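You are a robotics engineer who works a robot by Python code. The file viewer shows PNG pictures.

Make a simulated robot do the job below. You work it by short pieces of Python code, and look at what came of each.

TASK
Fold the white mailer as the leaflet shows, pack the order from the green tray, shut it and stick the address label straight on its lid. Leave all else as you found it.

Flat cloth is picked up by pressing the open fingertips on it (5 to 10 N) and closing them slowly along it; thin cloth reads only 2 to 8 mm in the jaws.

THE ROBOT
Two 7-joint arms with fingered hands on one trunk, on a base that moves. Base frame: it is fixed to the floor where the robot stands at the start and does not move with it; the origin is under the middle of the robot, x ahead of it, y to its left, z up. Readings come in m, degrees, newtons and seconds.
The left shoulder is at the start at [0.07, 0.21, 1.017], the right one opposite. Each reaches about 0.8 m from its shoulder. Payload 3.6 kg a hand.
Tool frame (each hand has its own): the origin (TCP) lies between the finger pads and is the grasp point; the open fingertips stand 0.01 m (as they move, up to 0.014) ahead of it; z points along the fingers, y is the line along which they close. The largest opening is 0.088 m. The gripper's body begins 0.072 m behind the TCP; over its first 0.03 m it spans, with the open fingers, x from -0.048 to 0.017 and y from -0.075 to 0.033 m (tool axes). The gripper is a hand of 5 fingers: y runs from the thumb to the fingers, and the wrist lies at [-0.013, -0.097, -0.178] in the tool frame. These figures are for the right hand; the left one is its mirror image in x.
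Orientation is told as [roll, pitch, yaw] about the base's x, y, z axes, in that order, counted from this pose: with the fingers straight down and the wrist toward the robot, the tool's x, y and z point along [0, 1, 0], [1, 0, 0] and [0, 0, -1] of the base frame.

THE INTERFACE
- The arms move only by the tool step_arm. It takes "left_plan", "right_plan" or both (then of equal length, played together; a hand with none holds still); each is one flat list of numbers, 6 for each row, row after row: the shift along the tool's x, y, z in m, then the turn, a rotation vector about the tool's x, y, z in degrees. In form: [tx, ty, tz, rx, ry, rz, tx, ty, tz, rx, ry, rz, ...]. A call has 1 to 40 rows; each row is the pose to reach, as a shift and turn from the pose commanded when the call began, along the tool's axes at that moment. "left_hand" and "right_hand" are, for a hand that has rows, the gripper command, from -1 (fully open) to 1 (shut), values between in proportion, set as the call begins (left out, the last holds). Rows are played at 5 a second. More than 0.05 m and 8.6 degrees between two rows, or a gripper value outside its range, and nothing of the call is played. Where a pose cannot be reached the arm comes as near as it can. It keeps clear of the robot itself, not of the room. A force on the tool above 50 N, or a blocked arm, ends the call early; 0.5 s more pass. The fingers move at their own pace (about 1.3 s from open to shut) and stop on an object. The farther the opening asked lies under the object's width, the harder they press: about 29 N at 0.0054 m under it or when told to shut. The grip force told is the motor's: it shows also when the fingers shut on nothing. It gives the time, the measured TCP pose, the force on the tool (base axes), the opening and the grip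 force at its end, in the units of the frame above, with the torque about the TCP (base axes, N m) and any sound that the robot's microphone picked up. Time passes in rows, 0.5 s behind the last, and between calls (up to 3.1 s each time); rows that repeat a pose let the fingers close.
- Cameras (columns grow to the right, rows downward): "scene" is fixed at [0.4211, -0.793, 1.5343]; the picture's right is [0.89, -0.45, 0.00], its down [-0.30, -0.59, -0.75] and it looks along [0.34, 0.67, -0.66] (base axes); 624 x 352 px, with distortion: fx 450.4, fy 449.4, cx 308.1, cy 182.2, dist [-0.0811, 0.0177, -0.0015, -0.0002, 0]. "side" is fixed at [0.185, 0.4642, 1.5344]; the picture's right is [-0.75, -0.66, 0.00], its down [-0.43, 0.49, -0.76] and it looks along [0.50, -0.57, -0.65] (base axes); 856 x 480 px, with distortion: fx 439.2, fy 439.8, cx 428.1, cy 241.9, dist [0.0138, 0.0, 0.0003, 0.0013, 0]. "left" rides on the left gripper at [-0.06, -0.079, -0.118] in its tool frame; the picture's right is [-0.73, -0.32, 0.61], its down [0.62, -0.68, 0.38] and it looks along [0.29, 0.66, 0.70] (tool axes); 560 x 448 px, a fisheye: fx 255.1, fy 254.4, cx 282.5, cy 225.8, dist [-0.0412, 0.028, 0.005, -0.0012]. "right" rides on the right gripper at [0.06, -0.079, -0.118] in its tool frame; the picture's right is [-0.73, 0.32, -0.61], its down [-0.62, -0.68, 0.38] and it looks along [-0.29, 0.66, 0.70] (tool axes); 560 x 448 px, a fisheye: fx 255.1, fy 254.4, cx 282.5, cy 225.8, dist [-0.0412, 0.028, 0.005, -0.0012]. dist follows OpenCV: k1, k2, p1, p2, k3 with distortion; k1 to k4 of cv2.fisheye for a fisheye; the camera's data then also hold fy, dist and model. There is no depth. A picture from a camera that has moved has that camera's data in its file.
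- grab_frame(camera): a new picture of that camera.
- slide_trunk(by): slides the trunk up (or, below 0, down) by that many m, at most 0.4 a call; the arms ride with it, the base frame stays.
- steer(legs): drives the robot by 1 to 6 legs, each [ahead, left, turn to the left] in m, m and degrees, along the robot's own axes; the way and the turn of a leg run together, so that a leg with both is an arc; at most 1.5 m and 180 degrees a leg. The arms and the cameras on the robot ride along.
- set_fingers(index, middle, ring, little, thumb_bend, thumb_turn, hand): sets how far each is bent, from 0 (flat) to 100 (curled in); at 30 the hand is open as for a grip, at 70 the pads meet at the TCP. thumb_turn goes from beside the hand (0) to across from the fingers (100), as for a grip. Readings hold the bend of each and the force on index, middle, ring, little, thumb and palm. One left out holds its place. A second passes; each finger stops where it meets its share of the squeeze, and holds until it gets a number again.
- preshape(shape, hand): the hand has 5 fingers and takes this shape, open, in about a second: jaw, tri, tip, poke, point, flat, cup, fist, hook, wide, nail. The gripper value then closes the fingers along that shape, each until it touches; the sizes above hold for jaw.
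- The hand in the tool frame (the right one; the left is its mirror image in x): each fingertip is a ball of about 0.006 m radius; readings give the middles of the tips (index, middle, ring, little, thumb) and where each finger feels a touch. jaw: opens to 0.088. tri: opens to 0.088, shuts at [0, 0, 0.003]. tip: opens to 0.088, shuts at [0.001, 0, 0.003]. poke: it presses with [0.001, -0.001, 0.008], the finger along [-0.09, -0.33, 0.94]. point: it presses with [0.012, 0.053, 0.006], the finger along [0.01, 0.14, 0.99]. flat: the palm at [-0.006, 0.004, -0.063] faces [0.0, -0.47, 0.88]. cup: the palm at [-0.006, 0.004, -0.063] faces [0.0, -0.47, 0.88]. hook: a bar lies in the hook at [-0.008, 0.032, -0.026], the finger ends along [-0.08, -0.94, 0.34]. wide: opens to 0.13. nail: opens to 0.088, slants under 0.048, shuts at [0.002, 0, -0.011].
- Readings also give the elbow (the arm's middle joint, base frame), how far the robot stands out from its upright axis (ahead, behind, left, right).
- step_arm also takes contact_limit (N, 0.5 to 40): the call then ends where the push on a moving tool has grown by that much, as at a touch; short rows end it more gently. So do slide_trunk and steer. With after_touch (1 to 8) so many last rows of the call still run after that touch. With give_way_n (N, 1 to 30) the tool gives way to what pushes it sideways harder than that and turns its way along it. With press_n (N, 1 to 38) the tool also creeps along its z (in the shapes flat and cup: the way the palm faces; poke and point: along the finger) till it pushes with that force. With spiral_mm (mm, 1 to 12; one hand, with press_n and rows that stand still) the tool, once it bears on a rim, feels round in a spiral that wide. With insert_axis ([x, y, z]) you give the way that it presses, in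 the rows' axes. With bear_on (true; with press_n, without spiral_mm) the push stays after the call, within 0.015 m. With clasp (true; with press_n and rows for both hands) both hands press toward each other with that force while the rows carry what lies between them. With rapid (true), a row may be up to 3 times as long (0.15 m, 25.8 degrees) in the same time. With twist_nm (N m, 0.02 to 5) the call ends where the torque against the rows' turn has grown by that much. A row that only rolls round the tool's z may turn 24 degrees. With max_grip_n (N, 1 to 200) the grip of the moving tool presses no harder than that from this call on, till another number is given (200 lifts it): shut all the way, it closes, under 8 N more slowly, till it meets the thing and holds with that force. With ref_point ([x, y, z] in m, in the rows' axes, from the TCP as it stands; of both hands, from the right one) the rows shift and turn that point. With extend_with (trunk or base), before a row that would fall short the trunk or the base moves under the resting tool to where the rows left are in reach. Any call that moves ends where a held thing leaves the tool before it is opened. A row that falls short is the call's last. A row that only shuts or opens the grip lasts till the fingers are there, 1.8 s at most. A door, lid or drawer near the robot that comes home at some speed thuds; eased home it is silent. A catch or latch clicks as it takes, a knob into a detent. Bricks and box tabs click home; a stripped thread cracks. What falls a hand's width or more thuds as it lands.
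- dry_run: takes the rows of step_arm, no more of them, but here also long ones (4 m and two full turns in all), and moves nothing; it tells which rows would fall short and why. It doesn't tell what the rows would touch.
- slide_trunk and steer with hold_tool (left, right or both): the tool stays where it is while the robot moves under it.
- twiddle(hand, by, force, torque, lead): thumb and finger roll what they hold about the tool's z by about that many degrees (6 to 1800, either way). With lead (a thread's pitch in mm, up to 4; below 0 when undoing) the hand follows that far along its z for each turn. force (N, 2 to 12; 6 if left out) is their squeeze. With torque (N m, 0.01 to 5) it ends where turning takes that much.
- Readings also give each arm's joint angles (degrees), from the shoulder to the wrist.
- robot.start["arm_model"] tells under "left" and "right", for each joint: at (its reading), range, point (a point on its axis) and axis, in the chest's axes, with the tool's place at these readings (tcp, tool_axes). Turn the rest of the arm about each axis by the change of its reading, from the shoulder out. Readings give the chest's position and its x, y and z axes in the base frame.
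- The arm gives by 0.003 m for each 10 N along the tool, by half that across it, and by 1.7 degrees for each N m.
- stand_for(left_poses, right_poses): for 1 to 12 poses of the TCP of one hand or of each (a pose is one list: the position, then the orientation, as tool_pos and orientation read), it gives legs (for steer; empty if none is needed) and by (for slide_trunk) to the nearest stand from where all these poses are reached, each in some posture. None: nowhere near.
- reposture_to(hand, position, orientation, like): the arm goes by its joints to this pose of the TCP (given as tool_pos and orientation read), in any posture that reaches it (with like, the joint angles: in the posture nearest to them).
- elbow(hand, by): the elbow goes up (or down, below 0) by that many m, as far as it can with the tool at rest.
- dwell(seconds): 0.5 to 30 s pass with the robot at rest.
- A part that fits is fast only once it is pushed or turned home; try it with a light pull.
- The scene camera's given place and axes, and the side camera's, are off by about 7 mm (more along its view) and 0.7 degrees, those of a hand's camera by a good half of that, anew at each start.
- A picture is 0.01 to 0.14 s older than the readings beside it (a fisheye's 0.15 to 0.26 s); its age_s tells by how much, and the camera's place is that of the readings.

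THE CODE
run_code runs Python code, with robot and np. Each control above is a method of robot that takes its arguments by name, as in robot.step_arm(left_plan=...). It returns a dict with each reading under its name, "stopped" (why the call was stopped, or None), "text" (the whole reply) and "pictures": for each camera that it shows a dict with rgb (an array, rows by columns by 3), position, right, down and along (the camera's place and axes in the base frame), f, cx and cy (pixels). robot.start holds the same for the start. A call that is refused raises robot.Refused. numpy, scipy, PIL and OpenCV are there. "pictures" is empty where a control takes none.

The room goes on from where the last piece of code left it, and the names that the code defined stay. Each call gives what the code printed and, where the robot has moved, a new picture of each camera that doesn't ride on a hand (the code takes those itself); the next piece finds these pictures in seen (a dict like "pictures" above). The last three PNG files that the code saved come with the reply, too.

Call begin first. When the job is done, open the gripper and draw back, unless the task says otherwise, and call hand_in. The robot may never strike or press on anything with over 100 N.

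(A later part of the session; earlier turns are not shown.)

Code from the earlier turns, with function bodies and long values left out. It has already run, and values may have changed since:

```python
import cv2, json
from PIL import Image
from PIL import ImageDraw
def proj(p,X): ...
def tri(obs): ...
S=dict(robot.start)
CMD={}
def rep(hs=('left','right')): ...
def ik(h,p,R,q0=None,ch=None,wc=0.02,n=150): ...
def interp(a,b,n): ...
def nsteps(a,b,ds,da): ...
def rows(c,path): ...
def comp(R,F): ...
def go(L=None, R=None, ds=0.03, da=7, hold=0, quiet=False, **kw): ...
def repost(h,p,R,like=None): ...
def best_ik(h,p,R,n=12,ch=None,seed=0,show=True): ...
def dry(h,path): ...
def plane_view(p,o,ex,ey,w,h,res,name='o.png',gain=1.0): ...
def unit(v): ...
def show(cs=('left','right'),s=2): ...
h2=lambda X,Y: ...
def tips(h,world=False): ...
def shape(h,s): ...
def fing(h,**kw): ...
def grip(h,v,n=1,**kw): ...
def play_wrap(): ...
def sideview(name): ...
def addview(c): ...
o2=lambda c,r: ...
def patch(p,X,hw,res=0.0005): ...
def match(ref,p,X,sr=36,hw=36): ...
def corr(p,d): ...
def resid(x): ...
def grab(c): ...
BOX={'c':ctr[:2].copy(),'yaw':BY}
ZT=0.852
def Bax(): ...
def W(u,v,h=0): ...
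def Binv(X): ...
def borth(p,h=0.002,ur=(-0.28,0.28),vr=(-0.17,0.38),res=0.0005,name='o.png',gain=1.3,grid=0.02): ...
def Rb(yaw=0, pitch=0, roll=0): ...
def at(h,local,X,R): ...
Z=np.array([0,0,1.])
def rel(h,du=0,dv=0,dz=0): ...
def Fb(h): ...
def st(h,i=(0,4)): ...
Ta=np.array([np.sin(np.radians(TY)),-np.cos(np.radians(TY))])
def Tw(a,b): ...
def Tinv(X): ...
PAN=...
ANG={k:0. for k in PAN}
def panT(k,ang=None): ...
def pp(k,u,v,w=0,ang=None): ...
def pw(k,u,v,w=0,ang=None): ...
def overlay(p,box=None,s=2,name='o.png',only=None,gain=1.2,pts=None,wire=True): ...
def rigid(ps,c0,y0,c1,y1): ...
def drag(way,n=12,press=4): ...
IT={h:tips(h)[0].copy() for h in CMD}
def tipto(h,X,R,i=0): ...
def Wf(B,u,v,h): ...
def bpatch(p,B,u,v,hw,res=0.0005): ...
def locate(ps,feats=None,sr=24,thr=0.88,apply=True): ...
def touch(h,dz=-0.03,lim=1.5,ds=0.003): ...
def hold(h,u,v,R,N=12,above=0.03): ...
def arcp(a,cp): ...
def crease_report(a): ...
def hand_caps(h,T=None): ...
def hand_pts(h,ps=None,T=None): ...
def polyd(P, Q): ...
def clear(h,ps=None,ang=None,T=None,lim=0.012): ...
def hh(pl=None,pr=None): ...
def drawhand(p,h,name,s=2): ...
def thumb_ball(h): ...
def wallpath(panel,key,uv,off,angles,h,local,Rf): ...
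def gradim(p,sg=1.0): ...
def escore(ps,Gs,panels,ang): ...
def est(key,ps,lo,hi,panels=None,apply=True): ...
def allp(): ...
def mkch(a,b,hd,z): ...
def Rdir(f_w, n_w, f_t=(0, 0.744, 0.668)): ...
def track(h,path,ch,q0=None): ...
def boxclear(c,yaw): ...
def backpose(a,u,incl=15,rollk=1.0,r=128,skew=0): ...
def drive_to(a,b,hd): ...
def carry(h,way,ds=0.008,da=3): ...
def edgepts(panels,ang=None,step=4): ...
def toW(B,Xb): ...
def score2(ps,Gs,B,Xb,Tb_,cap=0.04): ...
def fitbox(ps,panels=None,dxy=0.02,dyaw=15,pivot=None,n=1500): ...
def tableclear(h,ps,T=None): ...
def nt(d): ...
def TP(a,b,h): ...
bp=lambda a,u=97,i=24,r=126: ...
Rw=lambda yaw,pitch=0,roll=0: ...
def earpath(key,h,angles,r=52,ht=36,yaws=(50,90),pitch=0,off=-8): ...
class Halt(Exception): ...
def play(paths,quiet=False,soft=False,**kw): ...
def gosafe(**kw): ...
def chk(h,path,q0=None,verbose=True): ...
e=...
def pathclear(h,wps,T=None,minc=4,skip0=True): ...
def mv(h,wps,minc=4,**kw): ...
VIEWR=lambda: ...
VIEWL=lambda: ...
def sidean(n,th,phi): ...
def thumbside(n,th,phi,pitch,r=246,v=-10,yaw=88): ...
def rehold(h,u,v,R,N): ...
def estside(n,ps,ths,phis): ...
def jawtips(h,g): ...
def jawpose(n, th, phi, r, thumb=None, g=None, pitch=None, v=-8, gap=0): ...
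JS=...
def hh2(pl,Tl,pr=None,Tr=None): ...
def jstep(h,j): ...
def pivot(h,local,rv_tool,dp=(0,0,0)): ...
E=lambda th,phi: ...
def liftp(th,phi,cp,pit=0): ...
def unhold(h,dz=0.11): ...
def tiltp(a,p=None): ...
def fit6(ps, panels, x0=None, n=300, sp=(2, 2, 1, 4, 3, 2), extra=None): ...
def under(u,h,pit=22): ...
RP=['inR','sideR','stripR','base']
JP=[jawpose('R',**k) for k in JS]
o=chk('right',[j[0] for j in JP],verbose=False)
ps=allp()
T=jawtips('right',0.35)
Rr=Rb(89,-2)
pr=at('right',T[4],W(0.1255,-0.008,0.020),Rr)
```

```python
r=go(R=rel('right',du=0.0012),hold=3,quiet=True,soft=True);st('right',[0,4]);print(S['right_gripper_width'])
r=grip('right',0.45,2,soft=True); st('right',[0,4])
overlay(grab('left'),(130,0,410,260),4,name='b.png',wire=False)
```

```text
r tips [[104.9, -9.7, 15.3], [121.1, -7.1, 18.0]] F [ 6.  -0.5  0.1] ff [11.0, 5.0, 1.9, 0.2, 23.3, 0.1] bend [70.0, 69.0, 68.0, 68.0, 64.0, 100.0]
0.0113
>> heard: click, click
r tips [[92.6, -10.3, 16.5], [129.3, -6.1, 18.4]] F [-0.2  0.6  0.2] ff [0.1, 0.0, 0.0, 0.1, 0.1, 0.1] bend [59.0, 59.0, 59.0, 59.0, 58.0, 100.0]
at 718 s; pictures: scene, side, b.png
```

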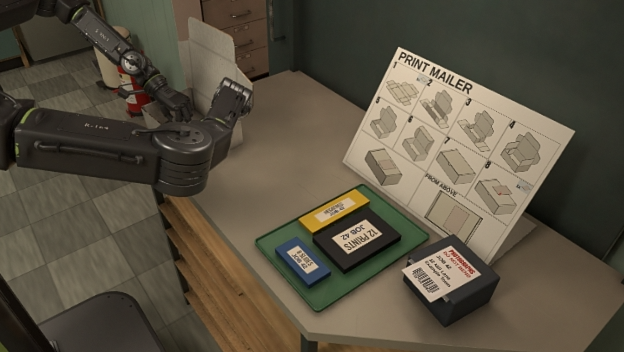

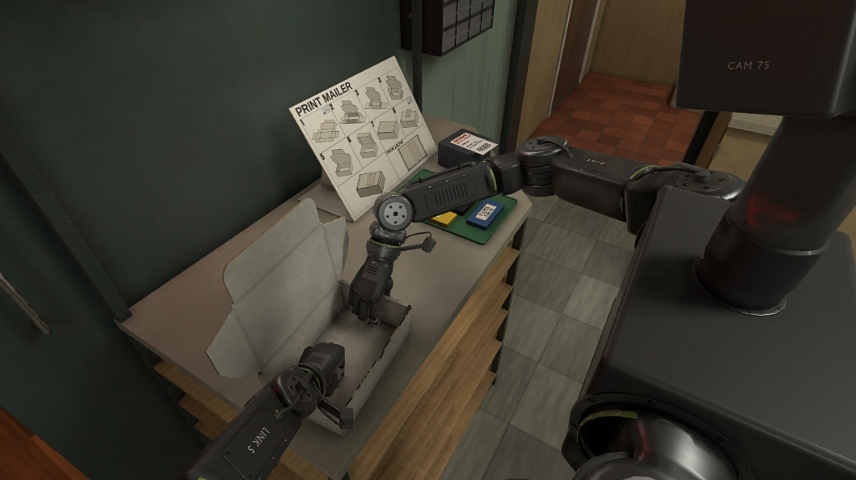

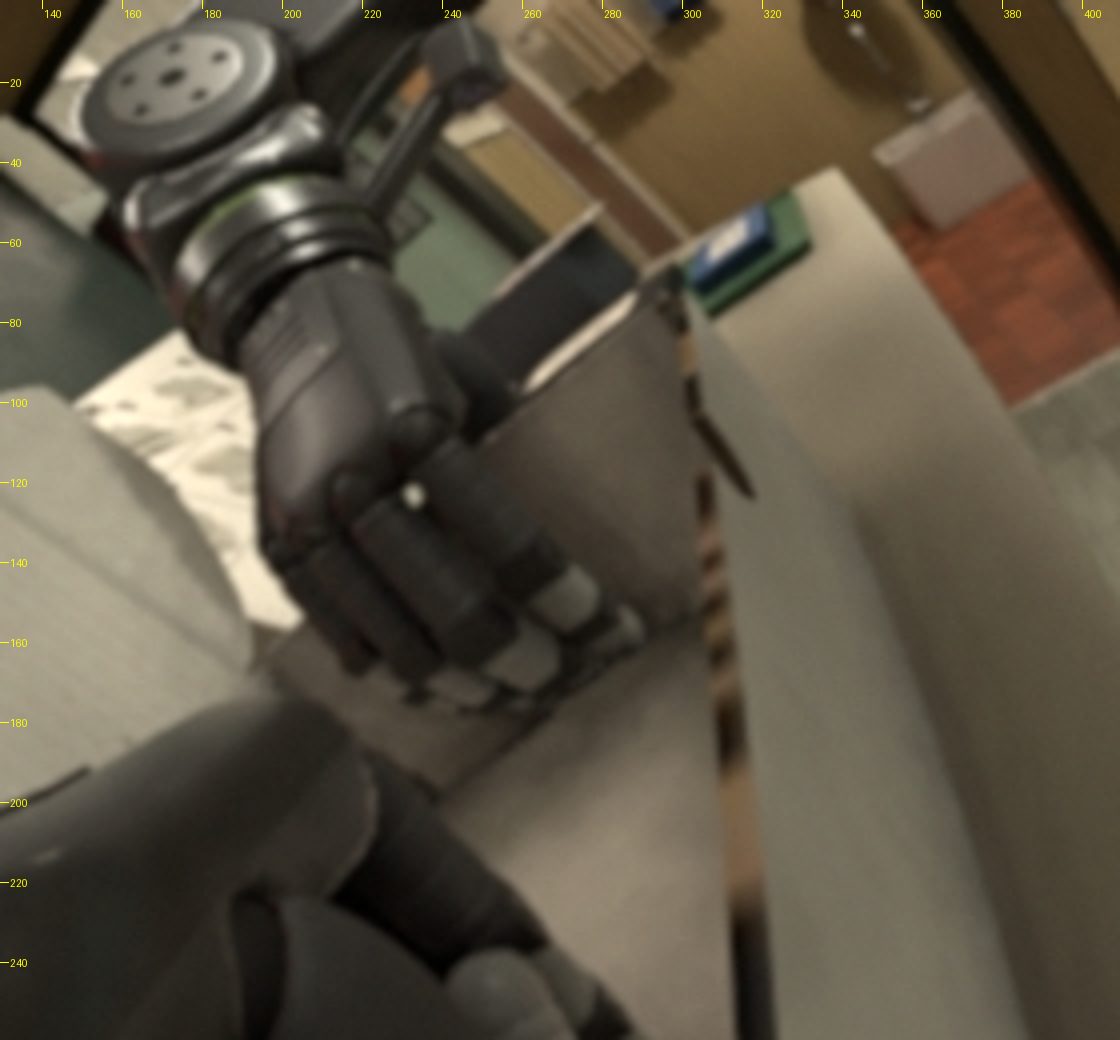

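```python
ANG.update(sidean('R',90,178));ANG['eBR']=90;ANG['eFL']=90;ANG['eBL']=90;ANG['front']=89
go(R=rel('right',dz=0.02),ds=0.01,quiet=True);grip('right',0.2,1);go(R=rel('right',dz=0.10),ds=0.02,quiet=True)
unhold('left',0.10)
mv('left',[(W(-0.2,0.0,0.14),Rb(-70,-5)),(W(-0.22,0.0,0.13),Rb(-70,-10))])
mv('right',[(W(0.2,0.0,0.14),Rb(70,-10))])
ps=allp()
fitbox(ps,['eFR','front','wingR','tuck','wingL','inR','inL','sideR','sideL'],dxy=0.004,dyaw=3,n=300)
overlay(ps[0],name='a.png',wire=False);overlay(ps[1],name='b.png',wire=False);overlay(ps[3],(180,170,460,450),4,'c.png')
```

```text
fitbox [np.float64(19.8), np.float64(19.8), np.float64(19.8), np.float64(19.7), np.float64(19.7)] shift [-0.2 -0.5] dyaw 0.7 -> table [0.1592 0.1089] 17.2
at 727 s; pictures: scene, side, a.png, b.png, c.png
```

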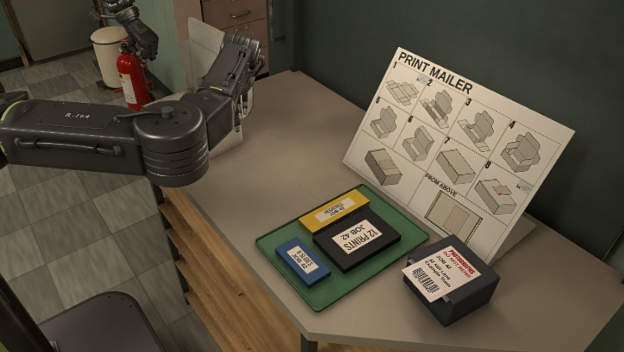

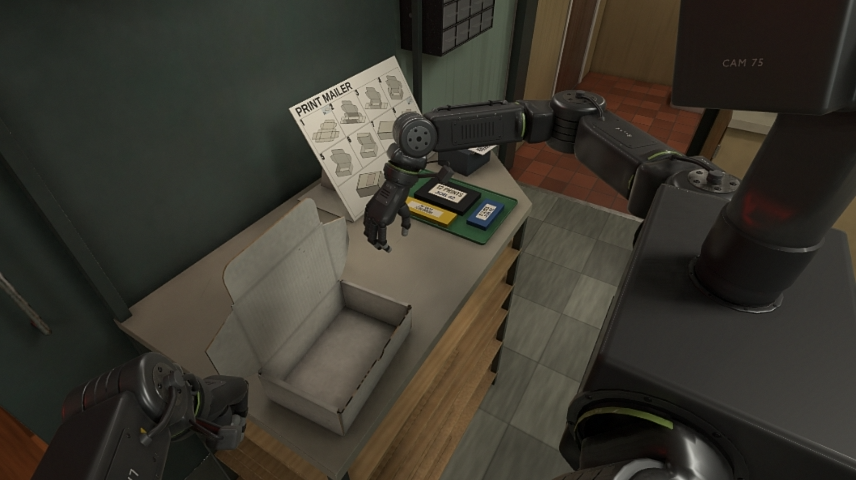

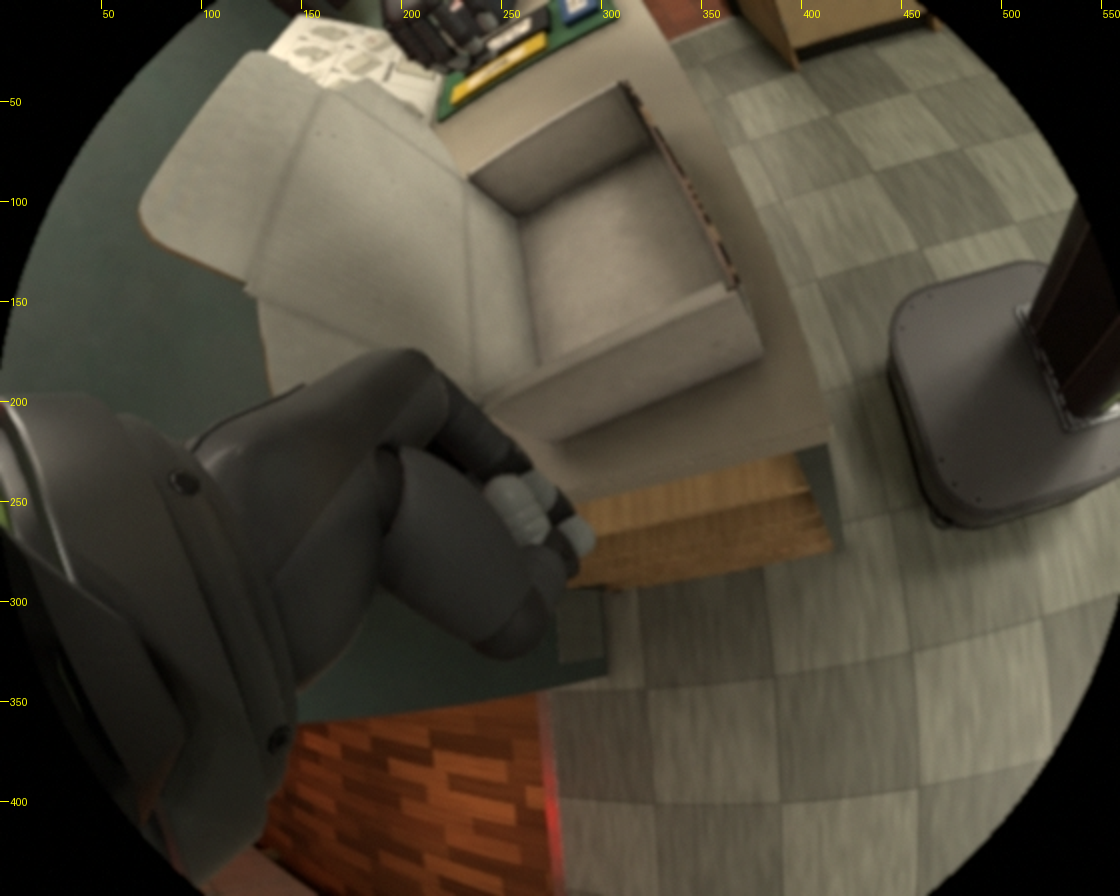

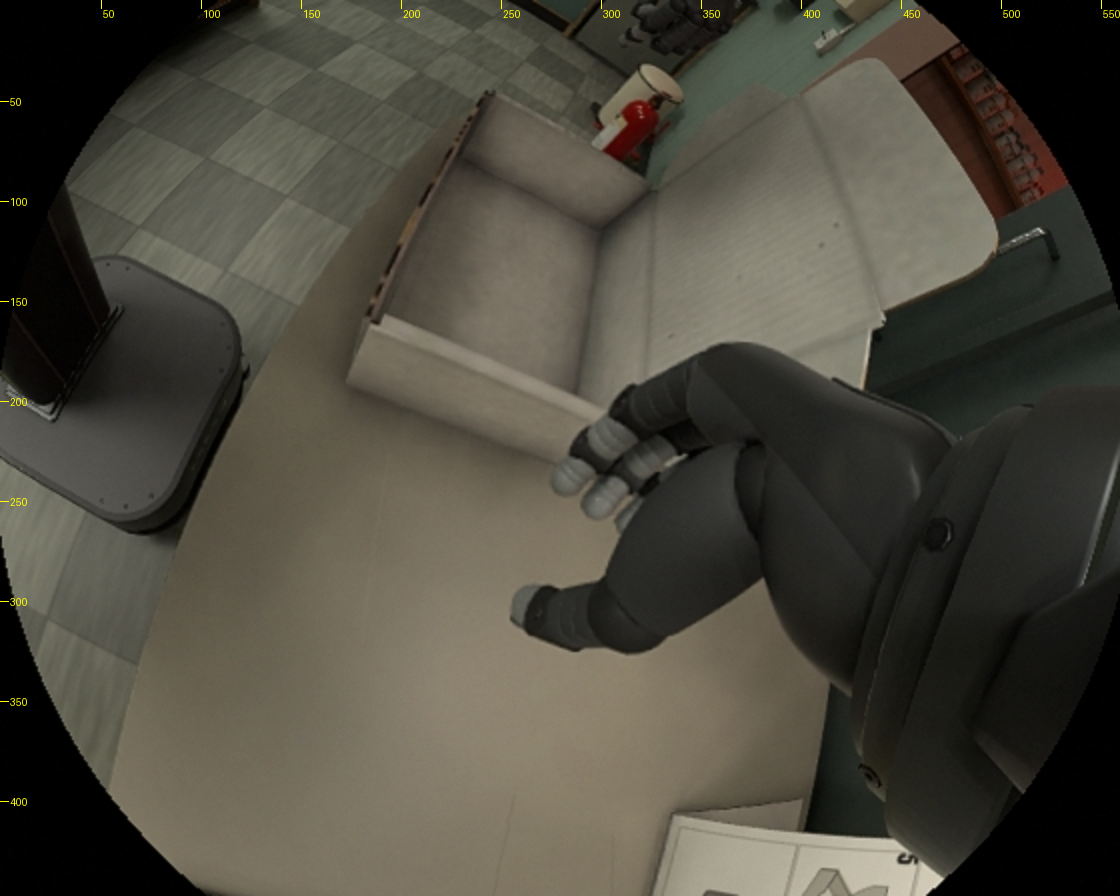

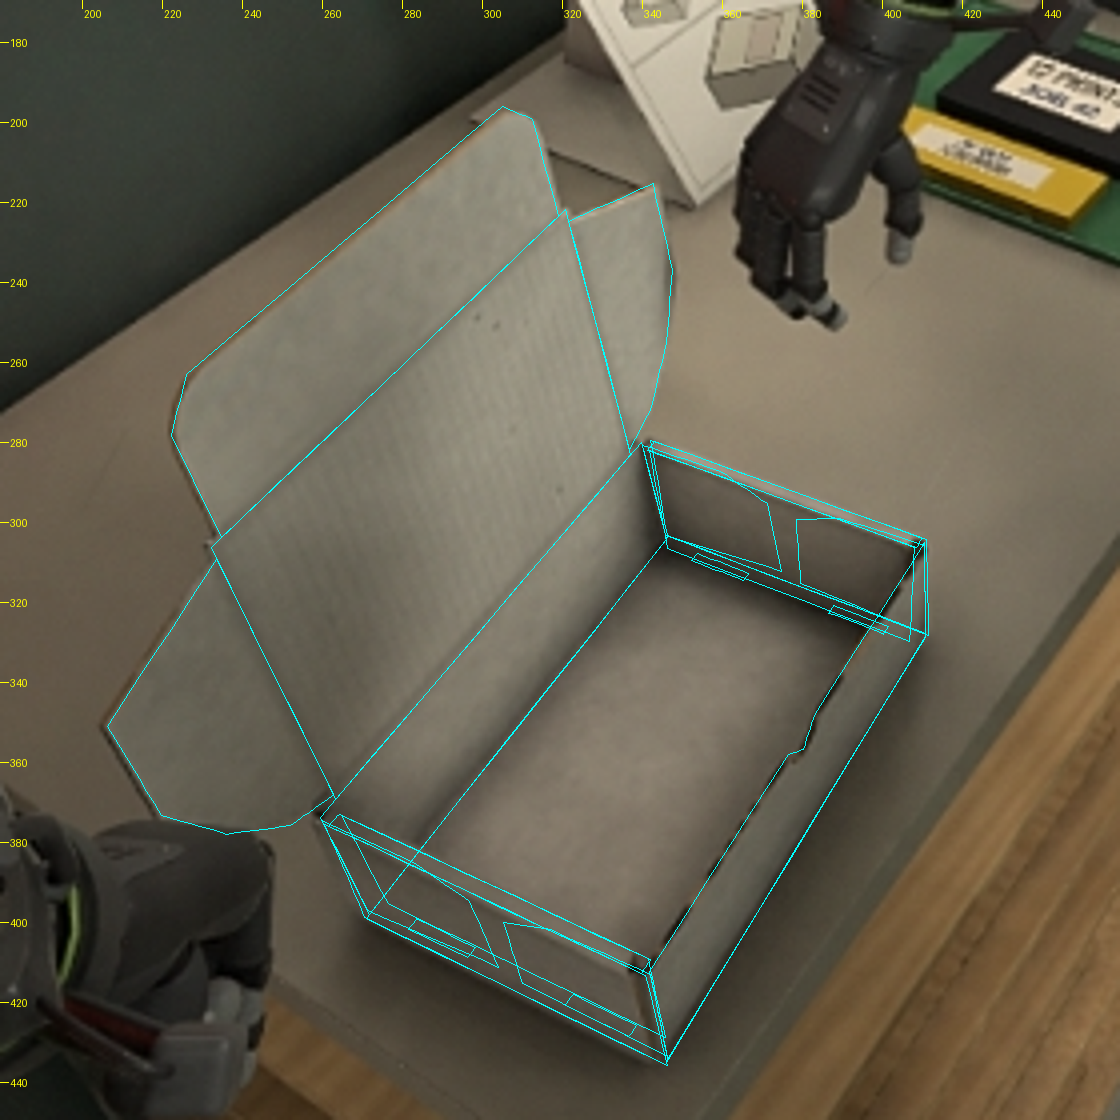

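```python
print(PAN['wingR'],PAN['tuck'],PAN['lid'])
pl=(TP(0.0,-0.03,0.20),Rw(-60,0));chk('left',[pl]);pr=(TP(0.40,0.0,0.18),Rw(60,0));chk('right',[pr])
```

```text
('lid', ((104, 0), (0, -1)), [(104, 144), (125, 152), (147, 177), (163, 210), (163, 260), (104, 280)]) ('lid', ((0, 286), (1, 0)), [(-99, 286), (99, 286), (99, 335), (85, 350), (-85, 350), (-99, 335)]) ('back', ((0, 141), (1, 0)), [(-104, 141), (104, 141), (104, 286), (-104, 286)])
    ([104, 81, -97, 139, -81, 56, 172], np.float64(2.8), 0)
    ([82, 81, -78, 132, 98, -57, -10], np.float64(0.0), 11)
at 727 s; pictures: none, as the robot has not moved
```

```python
pl=(TP(-0.07,0.04,0.16),Rw(-60,-5));chk('left',[pl]);pr=(TP(0.40,0.04,0.17),Rw(60,0));chk('right',[pr])
mv('left',[pl]);mv('right',[pr])
drive_to(0.44,-0.39,10.9)
p=grab('right');show(['right']);rep()
```

```text
([96, 78, -96, 119, -77, 59, 157], np.float64(0.0), 14)
    ([81, 75, -80, 124, 98, -57, -14], np.float64(0.0), 20)
None [0.1573, -0.1533, 11.3] [ 0.4391 -0.3918]
L p [0.5351 0.1875 1.0128] o [-0.2, 5.0, -48.9] F [0.3, -0.3, -0.1] w 0.0 g 0.0 ff [0.0, 0.0, 0.0, 0.0, 0.0, 0.1] q [119, 76, -122, 119, -73, 54, 156]
R p [ 0.625  -0.2719  1.0181] o [0.3, -0.1, 71.2] F [0.2, 0.0, 0.5] w 0.0343 g 0.1 ff [0.0, 0.0, 0.1, 0.0, 0.0, 0.1] q [84, 75, -83, 124, 98, -56, -14]
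at 732 s; pictures: scene, side, right.png
```

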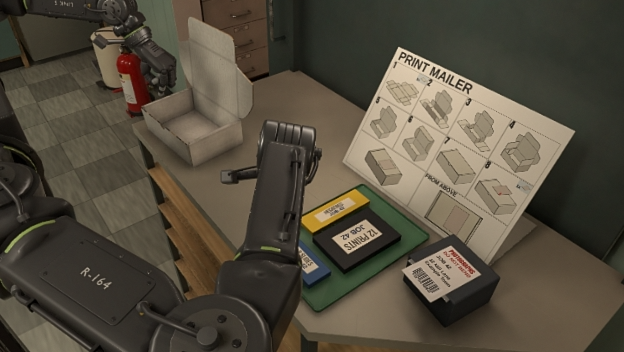

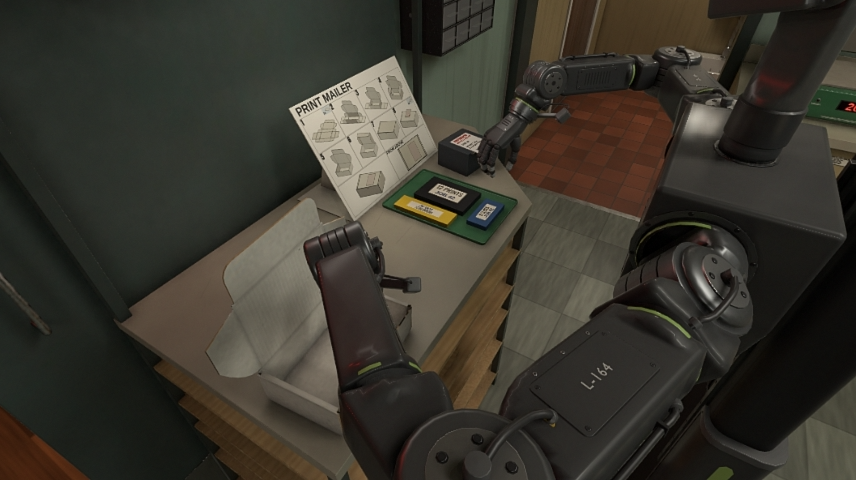

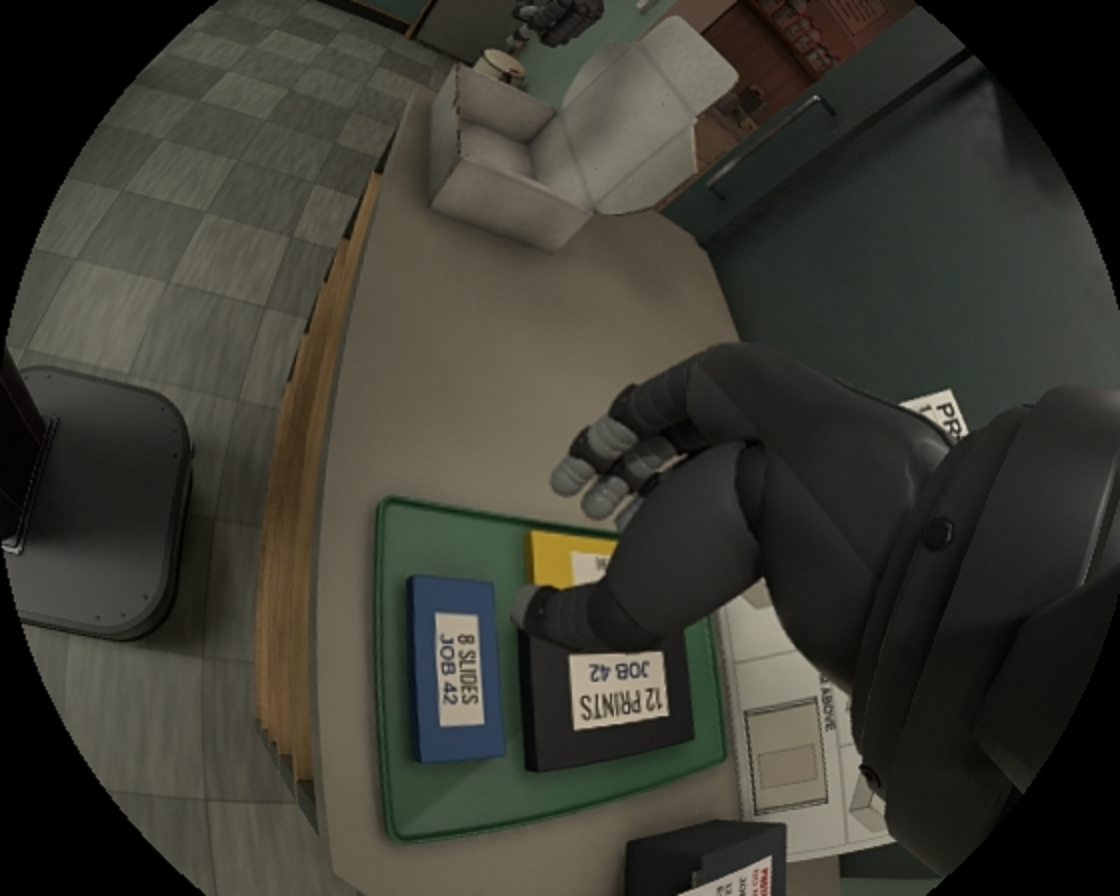

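```python
TR=[p]
for q in [(TP(0.80,0.20,0.15),Rw(70,-8)),(TP(0.70,0.22,0.12),Rw(80,-12))]:
    chk('right',[q])
go(R=(TP(0.80,0.20,0.15),Rw(70,-8)),quiet=True);TR.append(grab('right'));TR.append(grab('scene'));TR.append(grab('side'))
def tortho(p,h,ar,br,res=0.0004,name='o.png',gain=1.2,pts=None):
    A=np.arange(ar[0],ar[1],res);B=np.arange(br[1],br[0],-res);AA,BB=np.meshgrid(A,B);o=Tw(0,0);ea=Tw(1,0)-o;eb=Tw(0,1)-o
    X=o+AA.reshape(-1,1)*ea+BB.reshape(-1,1)*eb;uv=proj(p,np.c_[X,np.full(len(X),ZT+h)]).astype(np.float32)
    im=cv2.remap(p['rgb'],uv[:,0].reshape(AA.shape),uv[:,1].reshape(AA.shape),cv2.INTER_CUBIC);I=Image.fromarray(np.clip(im*gain,0,255).astype(np.uint8));d=ImageDraw.Draw(I)
    for a in np.arange(np.ceil(ar[0]/.02)*.02,ar[1],.02):
        d.text(((a-ar[0])/res-10,2),'%.2f'%a,fill=(255,255,0))
        for b in np.arange(np.ceil(br[0]/.02)*.02,br[1],.02):
            x,y=(a-ar[0])/res,(br[1]-b)/res;d.ellipse([x-1,y-1,x+1,y+1],fill=(255,0,0))
    for b in np.arange(np.ceil(br[0]/.02)*.02,br[1],.02): d.text((2,(br[1]-b)/res-5),'%.2f'%b,fill=(255,255,0))
    if name:I.save(name)
    return I
overlay(TR[1],name='a.png',wire=False)
tortho(TR[1],0.025,(0.55,0.85),(0.02,0.37),name='b.png');tortho(TR[0],0.025,(0.55,0.85),(0.02,0.37),name='c.png')
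```

```text
([90, 53, -92, 58, 118, -77, -68], np.float64(0.0), 4)
    ([88, 40, -93, 58, 114, -74, -66], np.float64(0.0), 6)
at 735 s; pictures: scene, side, a.png, b.png, c.png
```

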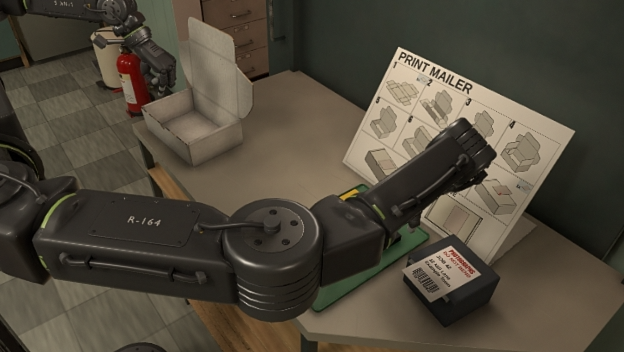

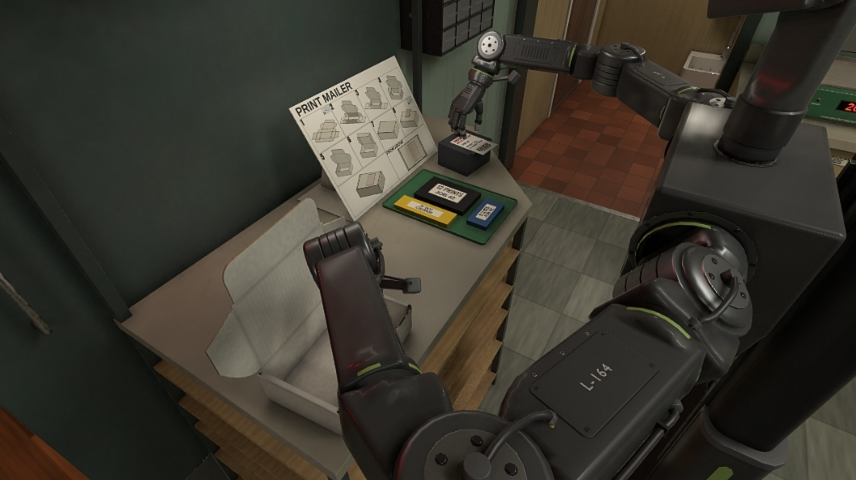

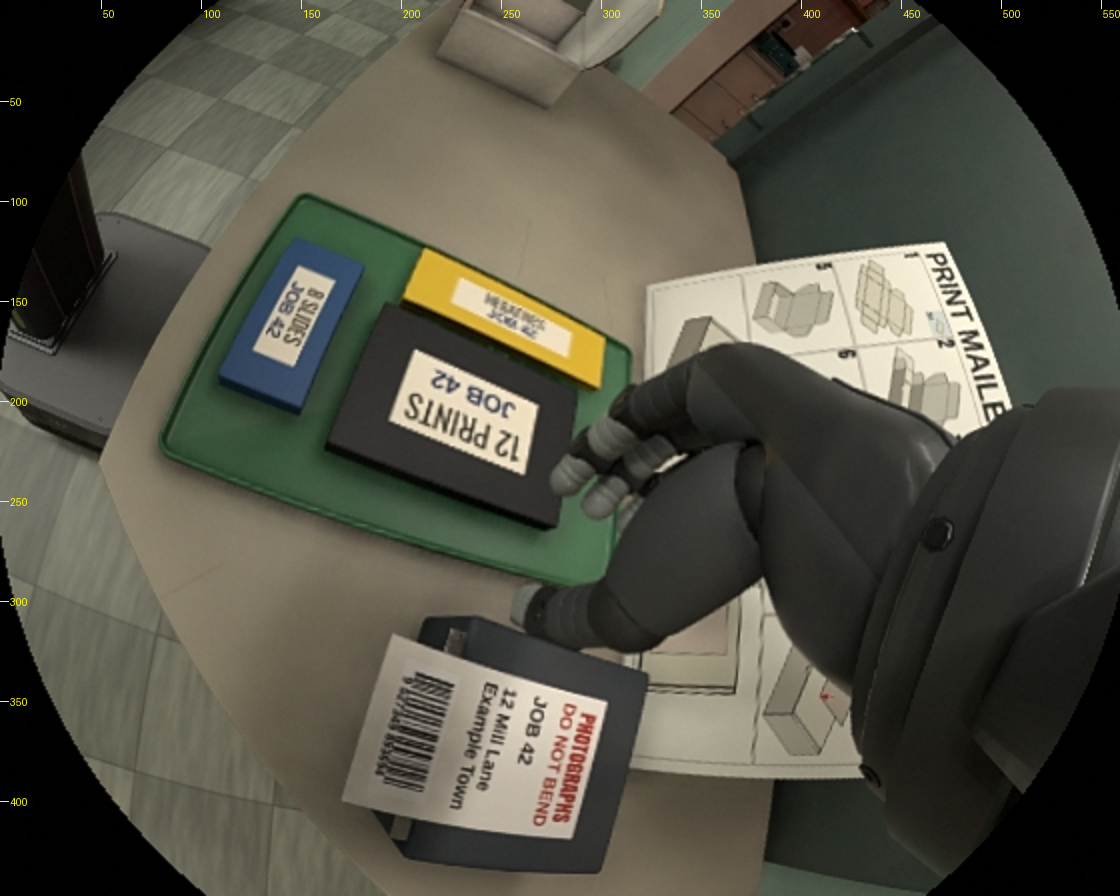

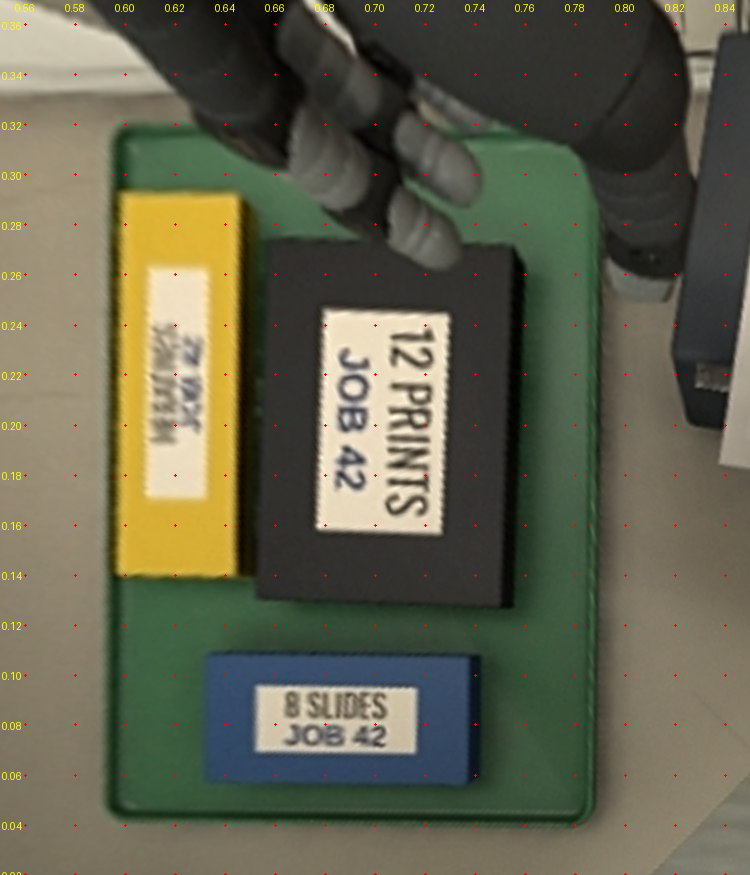

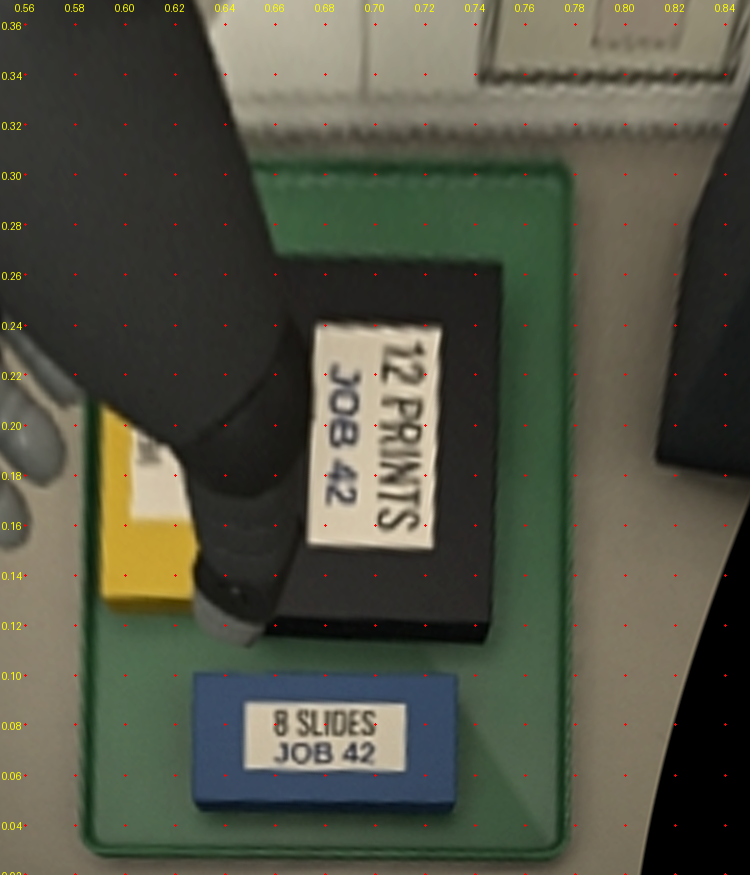

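```python
def tri_o(obs,h=0.025):
    X,e=tri([(p,proj(p,TP(a,b,h))[0]) for p,(a,b) in obs]);return np.round(np.r_[Tinv(X[:2]),X[2]-ZT]*1000,1),e
for nm,a,b in [('blue',(0.632,0.109),(0.627,0.101)),('blue',(0.738,0.109),(0.733,0.1005)),('blue',(0.738,0.0565),(0.732,0.0485)),('blue',(0.632,0.0565),(0.627,0.049)),('black',(0.755,0.272),(0.751,0.265)),('black',(0.750,0.1275),(0.746,0.121)),('yellow',(0.596,0.1395),(0.591,0.1315)),('tray',(0.787,0.040),(0.777,0.027))]:
    print(nm,tri_o([(TR[1],a),(TR[0],b)]))
print([np.round(np.r_[Tinv(np.array(p['position'][:2])),p['position'][2]-ZT],3) for p in TR[:2]])
go(R=(TP(0.69,0.30,0.13),Rw(88,-10)),quiet=True) if False else None
tortho(TR[3],0.018,(0.55,0.85),(0.02,0.37),name='c.png')
```

```text
blue (array([623.8, 108. ,  14. ]), [array([-0.6,  0.3]), array([ 0.5, -0.4])])
blue (array([734.2, 107.8,  13.7]), [array([-0.8,  0.5]), array([ 0.6, -0.6])])
blue (array([733.6,  53.3,  13.2]), [array([-0.4,  0.2]), array([ 0.3, -0.3])])
blue (array([624. ,  53.5,  14.4]), [array([-0.5,  0.3]), array([ 0.4, -0.4])])
black (array([752.7, 276.4,  16.4]), [array([-0.6,  0.3]), array([ 0.4, -0.4])])
black (array([747.4, 127.3,  16.3]), [array([-0.6,  0.3]), array([ 0.4, -0.4])])
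yellow (array([586.2, 139.9,  14. ]), [array([-0.5,  0.3]), array([ 0.4, -0.4])])
tray (array([783.1,  33.3,   5.1]), [array([-0.6,  0.3]), array([ 0.4, -0.5])])
[array([ 0.689, -0.049,  0.287]), array([0.844, 0.12 , 0.282])]
at 735 s; pictures: c.png
```

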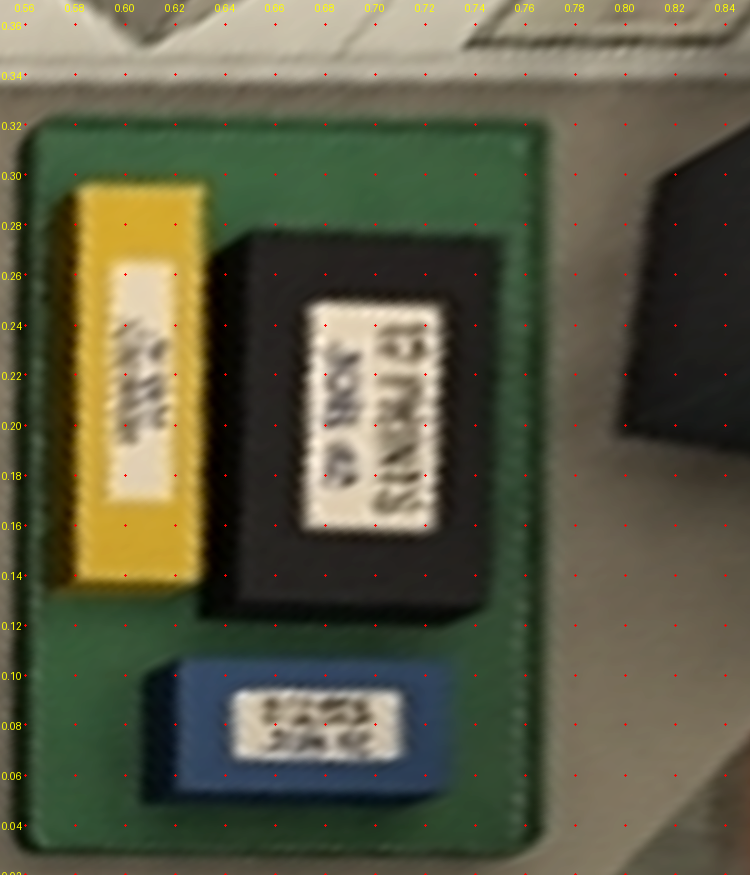

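```python
q=(TP(0.565,0.235,0.055),Rw(88,0));chk('right',[q])
go(R=[(TP(0.565,0.235,0.15),Rw(88,0)),q],quiet=True)
p=grab('right');TR.append(p);print(np.round(np.r_[Tinv(np.array(p['position'][:2])),p['position'][2]-ZT],3))
tortho(p,0.015,(0.55,0.80),(0.02,0.33),res=0.0003,name='b.png',gain=1.6)
print('pick black');chk('right',[(TP(0.6985,0.195,0.006),Rw(88,0)),(TP(0.6985,0.195,0.10),Rw(88,0))])
print('place');chk('right',[(W(0,0,0.13),Rb(0,0)),(W(0,0,0.006),Rb(0,0))])
print('blue');chk('right',[(TP(0.68,0.08,0.012),Rw(0,0))]);print(S['chest position'] if 'chest position' in S else [k for k in S if 'chest' in k])
```

```text
([74, 25, -79, 47, 112, -70, -74], np.float64(0.0), 10)
[0.646 0.172 0.176]
pick black
    ([68, 41, -78, 52, 117, -72, -87], np.float64(0.0), 8)
    ([81, 46, -85, 61, 122, -76, -79], np.float64(0.0), 5)
place
    ([90, -23, -97, 52, 57, -76, 81], np.float64(69.9), 0)
    ([65, -23, -91, 41, 31, -71, 77], np.float64(105.3), 0)
blue
    ([62, 68, -89, 123, 31, -59, 73], np.float64(0.0), 21)
[0.165, -0.1488, 1.1926]
at 738 s; pictures: scene, side, b.png
```

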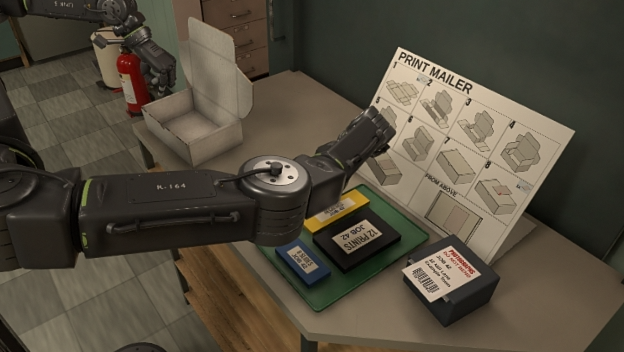

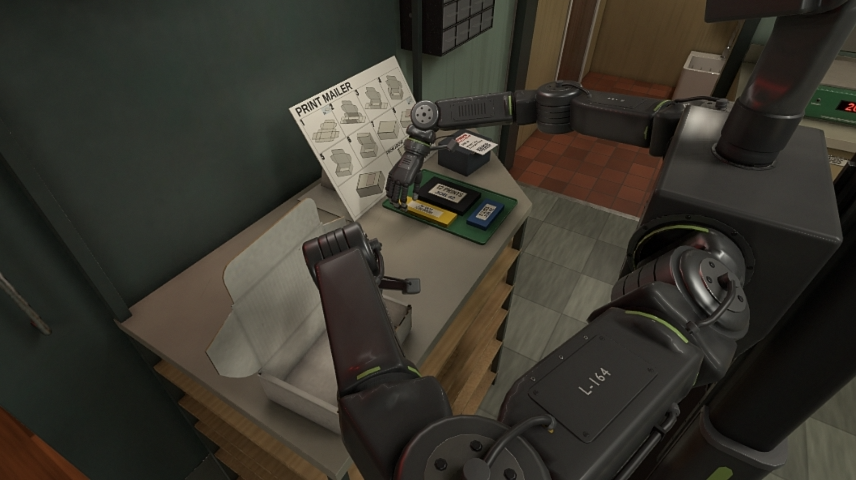

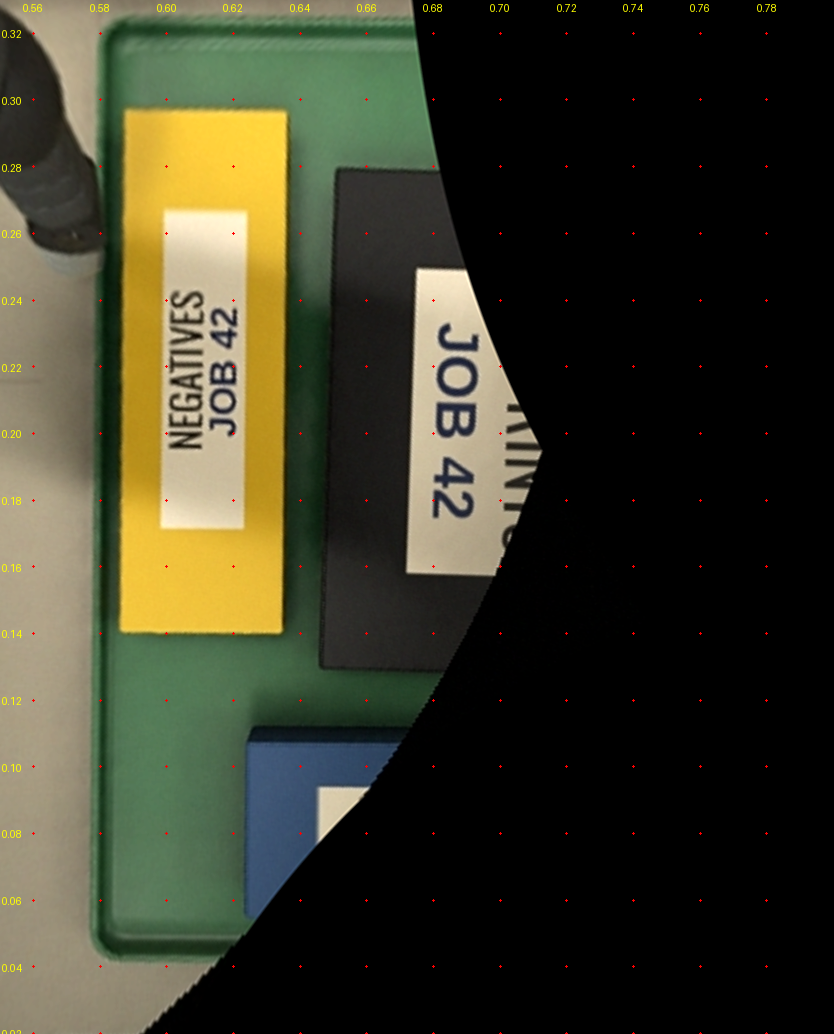

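```python
def Tb(X): X=np.atleast_2d(X);return np.round(np.array([np.r_[Tinv(x[:2]),x[2]-ZT] for x in X])*1000,1)
EA=np.r_[Tw(1,0)-Tw(0,0),0];EB=np.r_[Tw(0,1)-Tw(0,0),0]
def trel(h,da=0,db=0,dz=0): return (CMD[h][0]+da*EA+db*EB+dz*Z,CMD[h][1])
def Ft(h): F=np.array(S[h+'_ft_force']);return np.round([F@EA,F@EB,F[2]],1)
def stt(h,i=(0,4)): print(h[0],'tips',Tb(tips(h,True)[list(i)]).tolist(),'F',Ft(h),'ff',S[h+'_finger forces'],'w',S[h+'_gripper_width'],S[h+'_grasp_force'])
go(R=trel('right',dz=0.04),quiet=True);shape('right','poke');IT=tips('right')[0].copy()
Rp=Rw(25,5);q=at('right',IT,TP(0.642,0.205,0.03),Rp);chk('right',[q])
go(R=[(q[0]+0.05*Z,Rp),q],quiet=True,hold=1);stt('right',[0])
e=TP(0.642,0.205,0.03)-tips('right',True)[0];e[2]=0;go(R=(CMD['right'][0]+e,Rp),quiet=True,hold=1);stt('right',[0])
touch('right',-0.022,lim=1.5,ds=0.002);stt('right',[0])
show(['right'])
```

```text
Traceback (most recent call last):
  File "code120", line 2, in <module>
    EA=np.r_[Tw(1,0)-Tw(0,0),0];EB=np.r_[Tw(0,1)-Tw(0,0),0]
             ~~^^^^^
  File "code25", line 3, in Tw
    def Tw(a,b): return TO+a*Ta+b*Tb
                                ~^~~
TypeError: unsupported operand type(s) for *: 'int' and 'function'
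at 738 s; pictures: none, as the robot has not moved
```

```python
Tb=np.array([-Ta[1],Ta[0]]);print(Ta,Tb,Tinv(Tw(0.3,0.2)),Tinv(BOX['c']))
def TBm(X): X=np.atleast_2d(X);return np.round(np.array([np.r_[Tinv(x[:2]),x[2]-ZT] for x in X])*1000,1)
assert np.allclose(Tinv(BOX['c']),[0.1592,0.1089],atol=2e-4)
for nm in ['EA','EB','trel','Ft','stt','IT']: print(nm,nm in globals(),end=' ')
EA=np.r_[Ta,0];EB=np.r_[Tb,0]
def trel(h,da=0,db=0,dz=0): return (CMD[h][0]+da*EA+db*EB+dz*Z,CMD[h][1])
def Ft(h): F=np.array(S[h+'_ft_force']);return np.round([F@EA,F@EB,F[2]],1)
def stt(h,i=(0,4)): print(h[0],'tips',TBm(tips(h,True)[list(i)]).tolist(),'F',Ft(h),'ff',S[h+'_finger forces'],'w',S[h+'_gripper_width'],S[h+'_grasp_force'])
go(R=trel('right',dz=0.04),quiet=True);shape('right','poke');IT=tips('right')[0].copy()
Rp=Rw(25,5);q=at('right',IT,TP(0.642,0.205,0.03),Rp);chk('right',[q])
go(R=[(q[0]+0.05*Z,Rp),q],quiet=True,hold=1);stt('right',[0])
e=TP(0.642,0.205,0.03)-tips('right',True)[0];e[2]=0;go(R=(CMD['right'][0]+e,Rp),quiet=True,hold=1);stt('right',[0])
touch('right',-0.022,lim=1.5,ds=0.002);stt('right',[0])
show(['right'])
```

```text
[ 0.1891 -0.982 ] [0.982  0.1891] [0.3 0.2] [0.1592 0.1089]
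EA False EB False trel False Ft False stt False IT True     ([68, 55, -87, 96, 56, -38, 30], np.float64(0.0), 43)
r tips [[651.4, 184.2, 36.5]] F [0.8 0.5 0.6] ff [0.0, 0.0, 0.0, 0.0, 0.0, 0.0] w 0.0001 0.1
r tips [[641.5, 205.6, 37.3]] F [-0.8 -0.   0.3] ff [0.1, 0.1, 0.0, 0.1, 0.0, 0.1] w 0.0001 0.0
r tips [[640.0, 204.1, 13.5]] F [0.3 0.1 0.7] ff [0.1, 0.0, 0.0, 0.0, 0.1, 0.0] w 0.0001 0.2
at 747 s; pictures: scene, side, right.png
```

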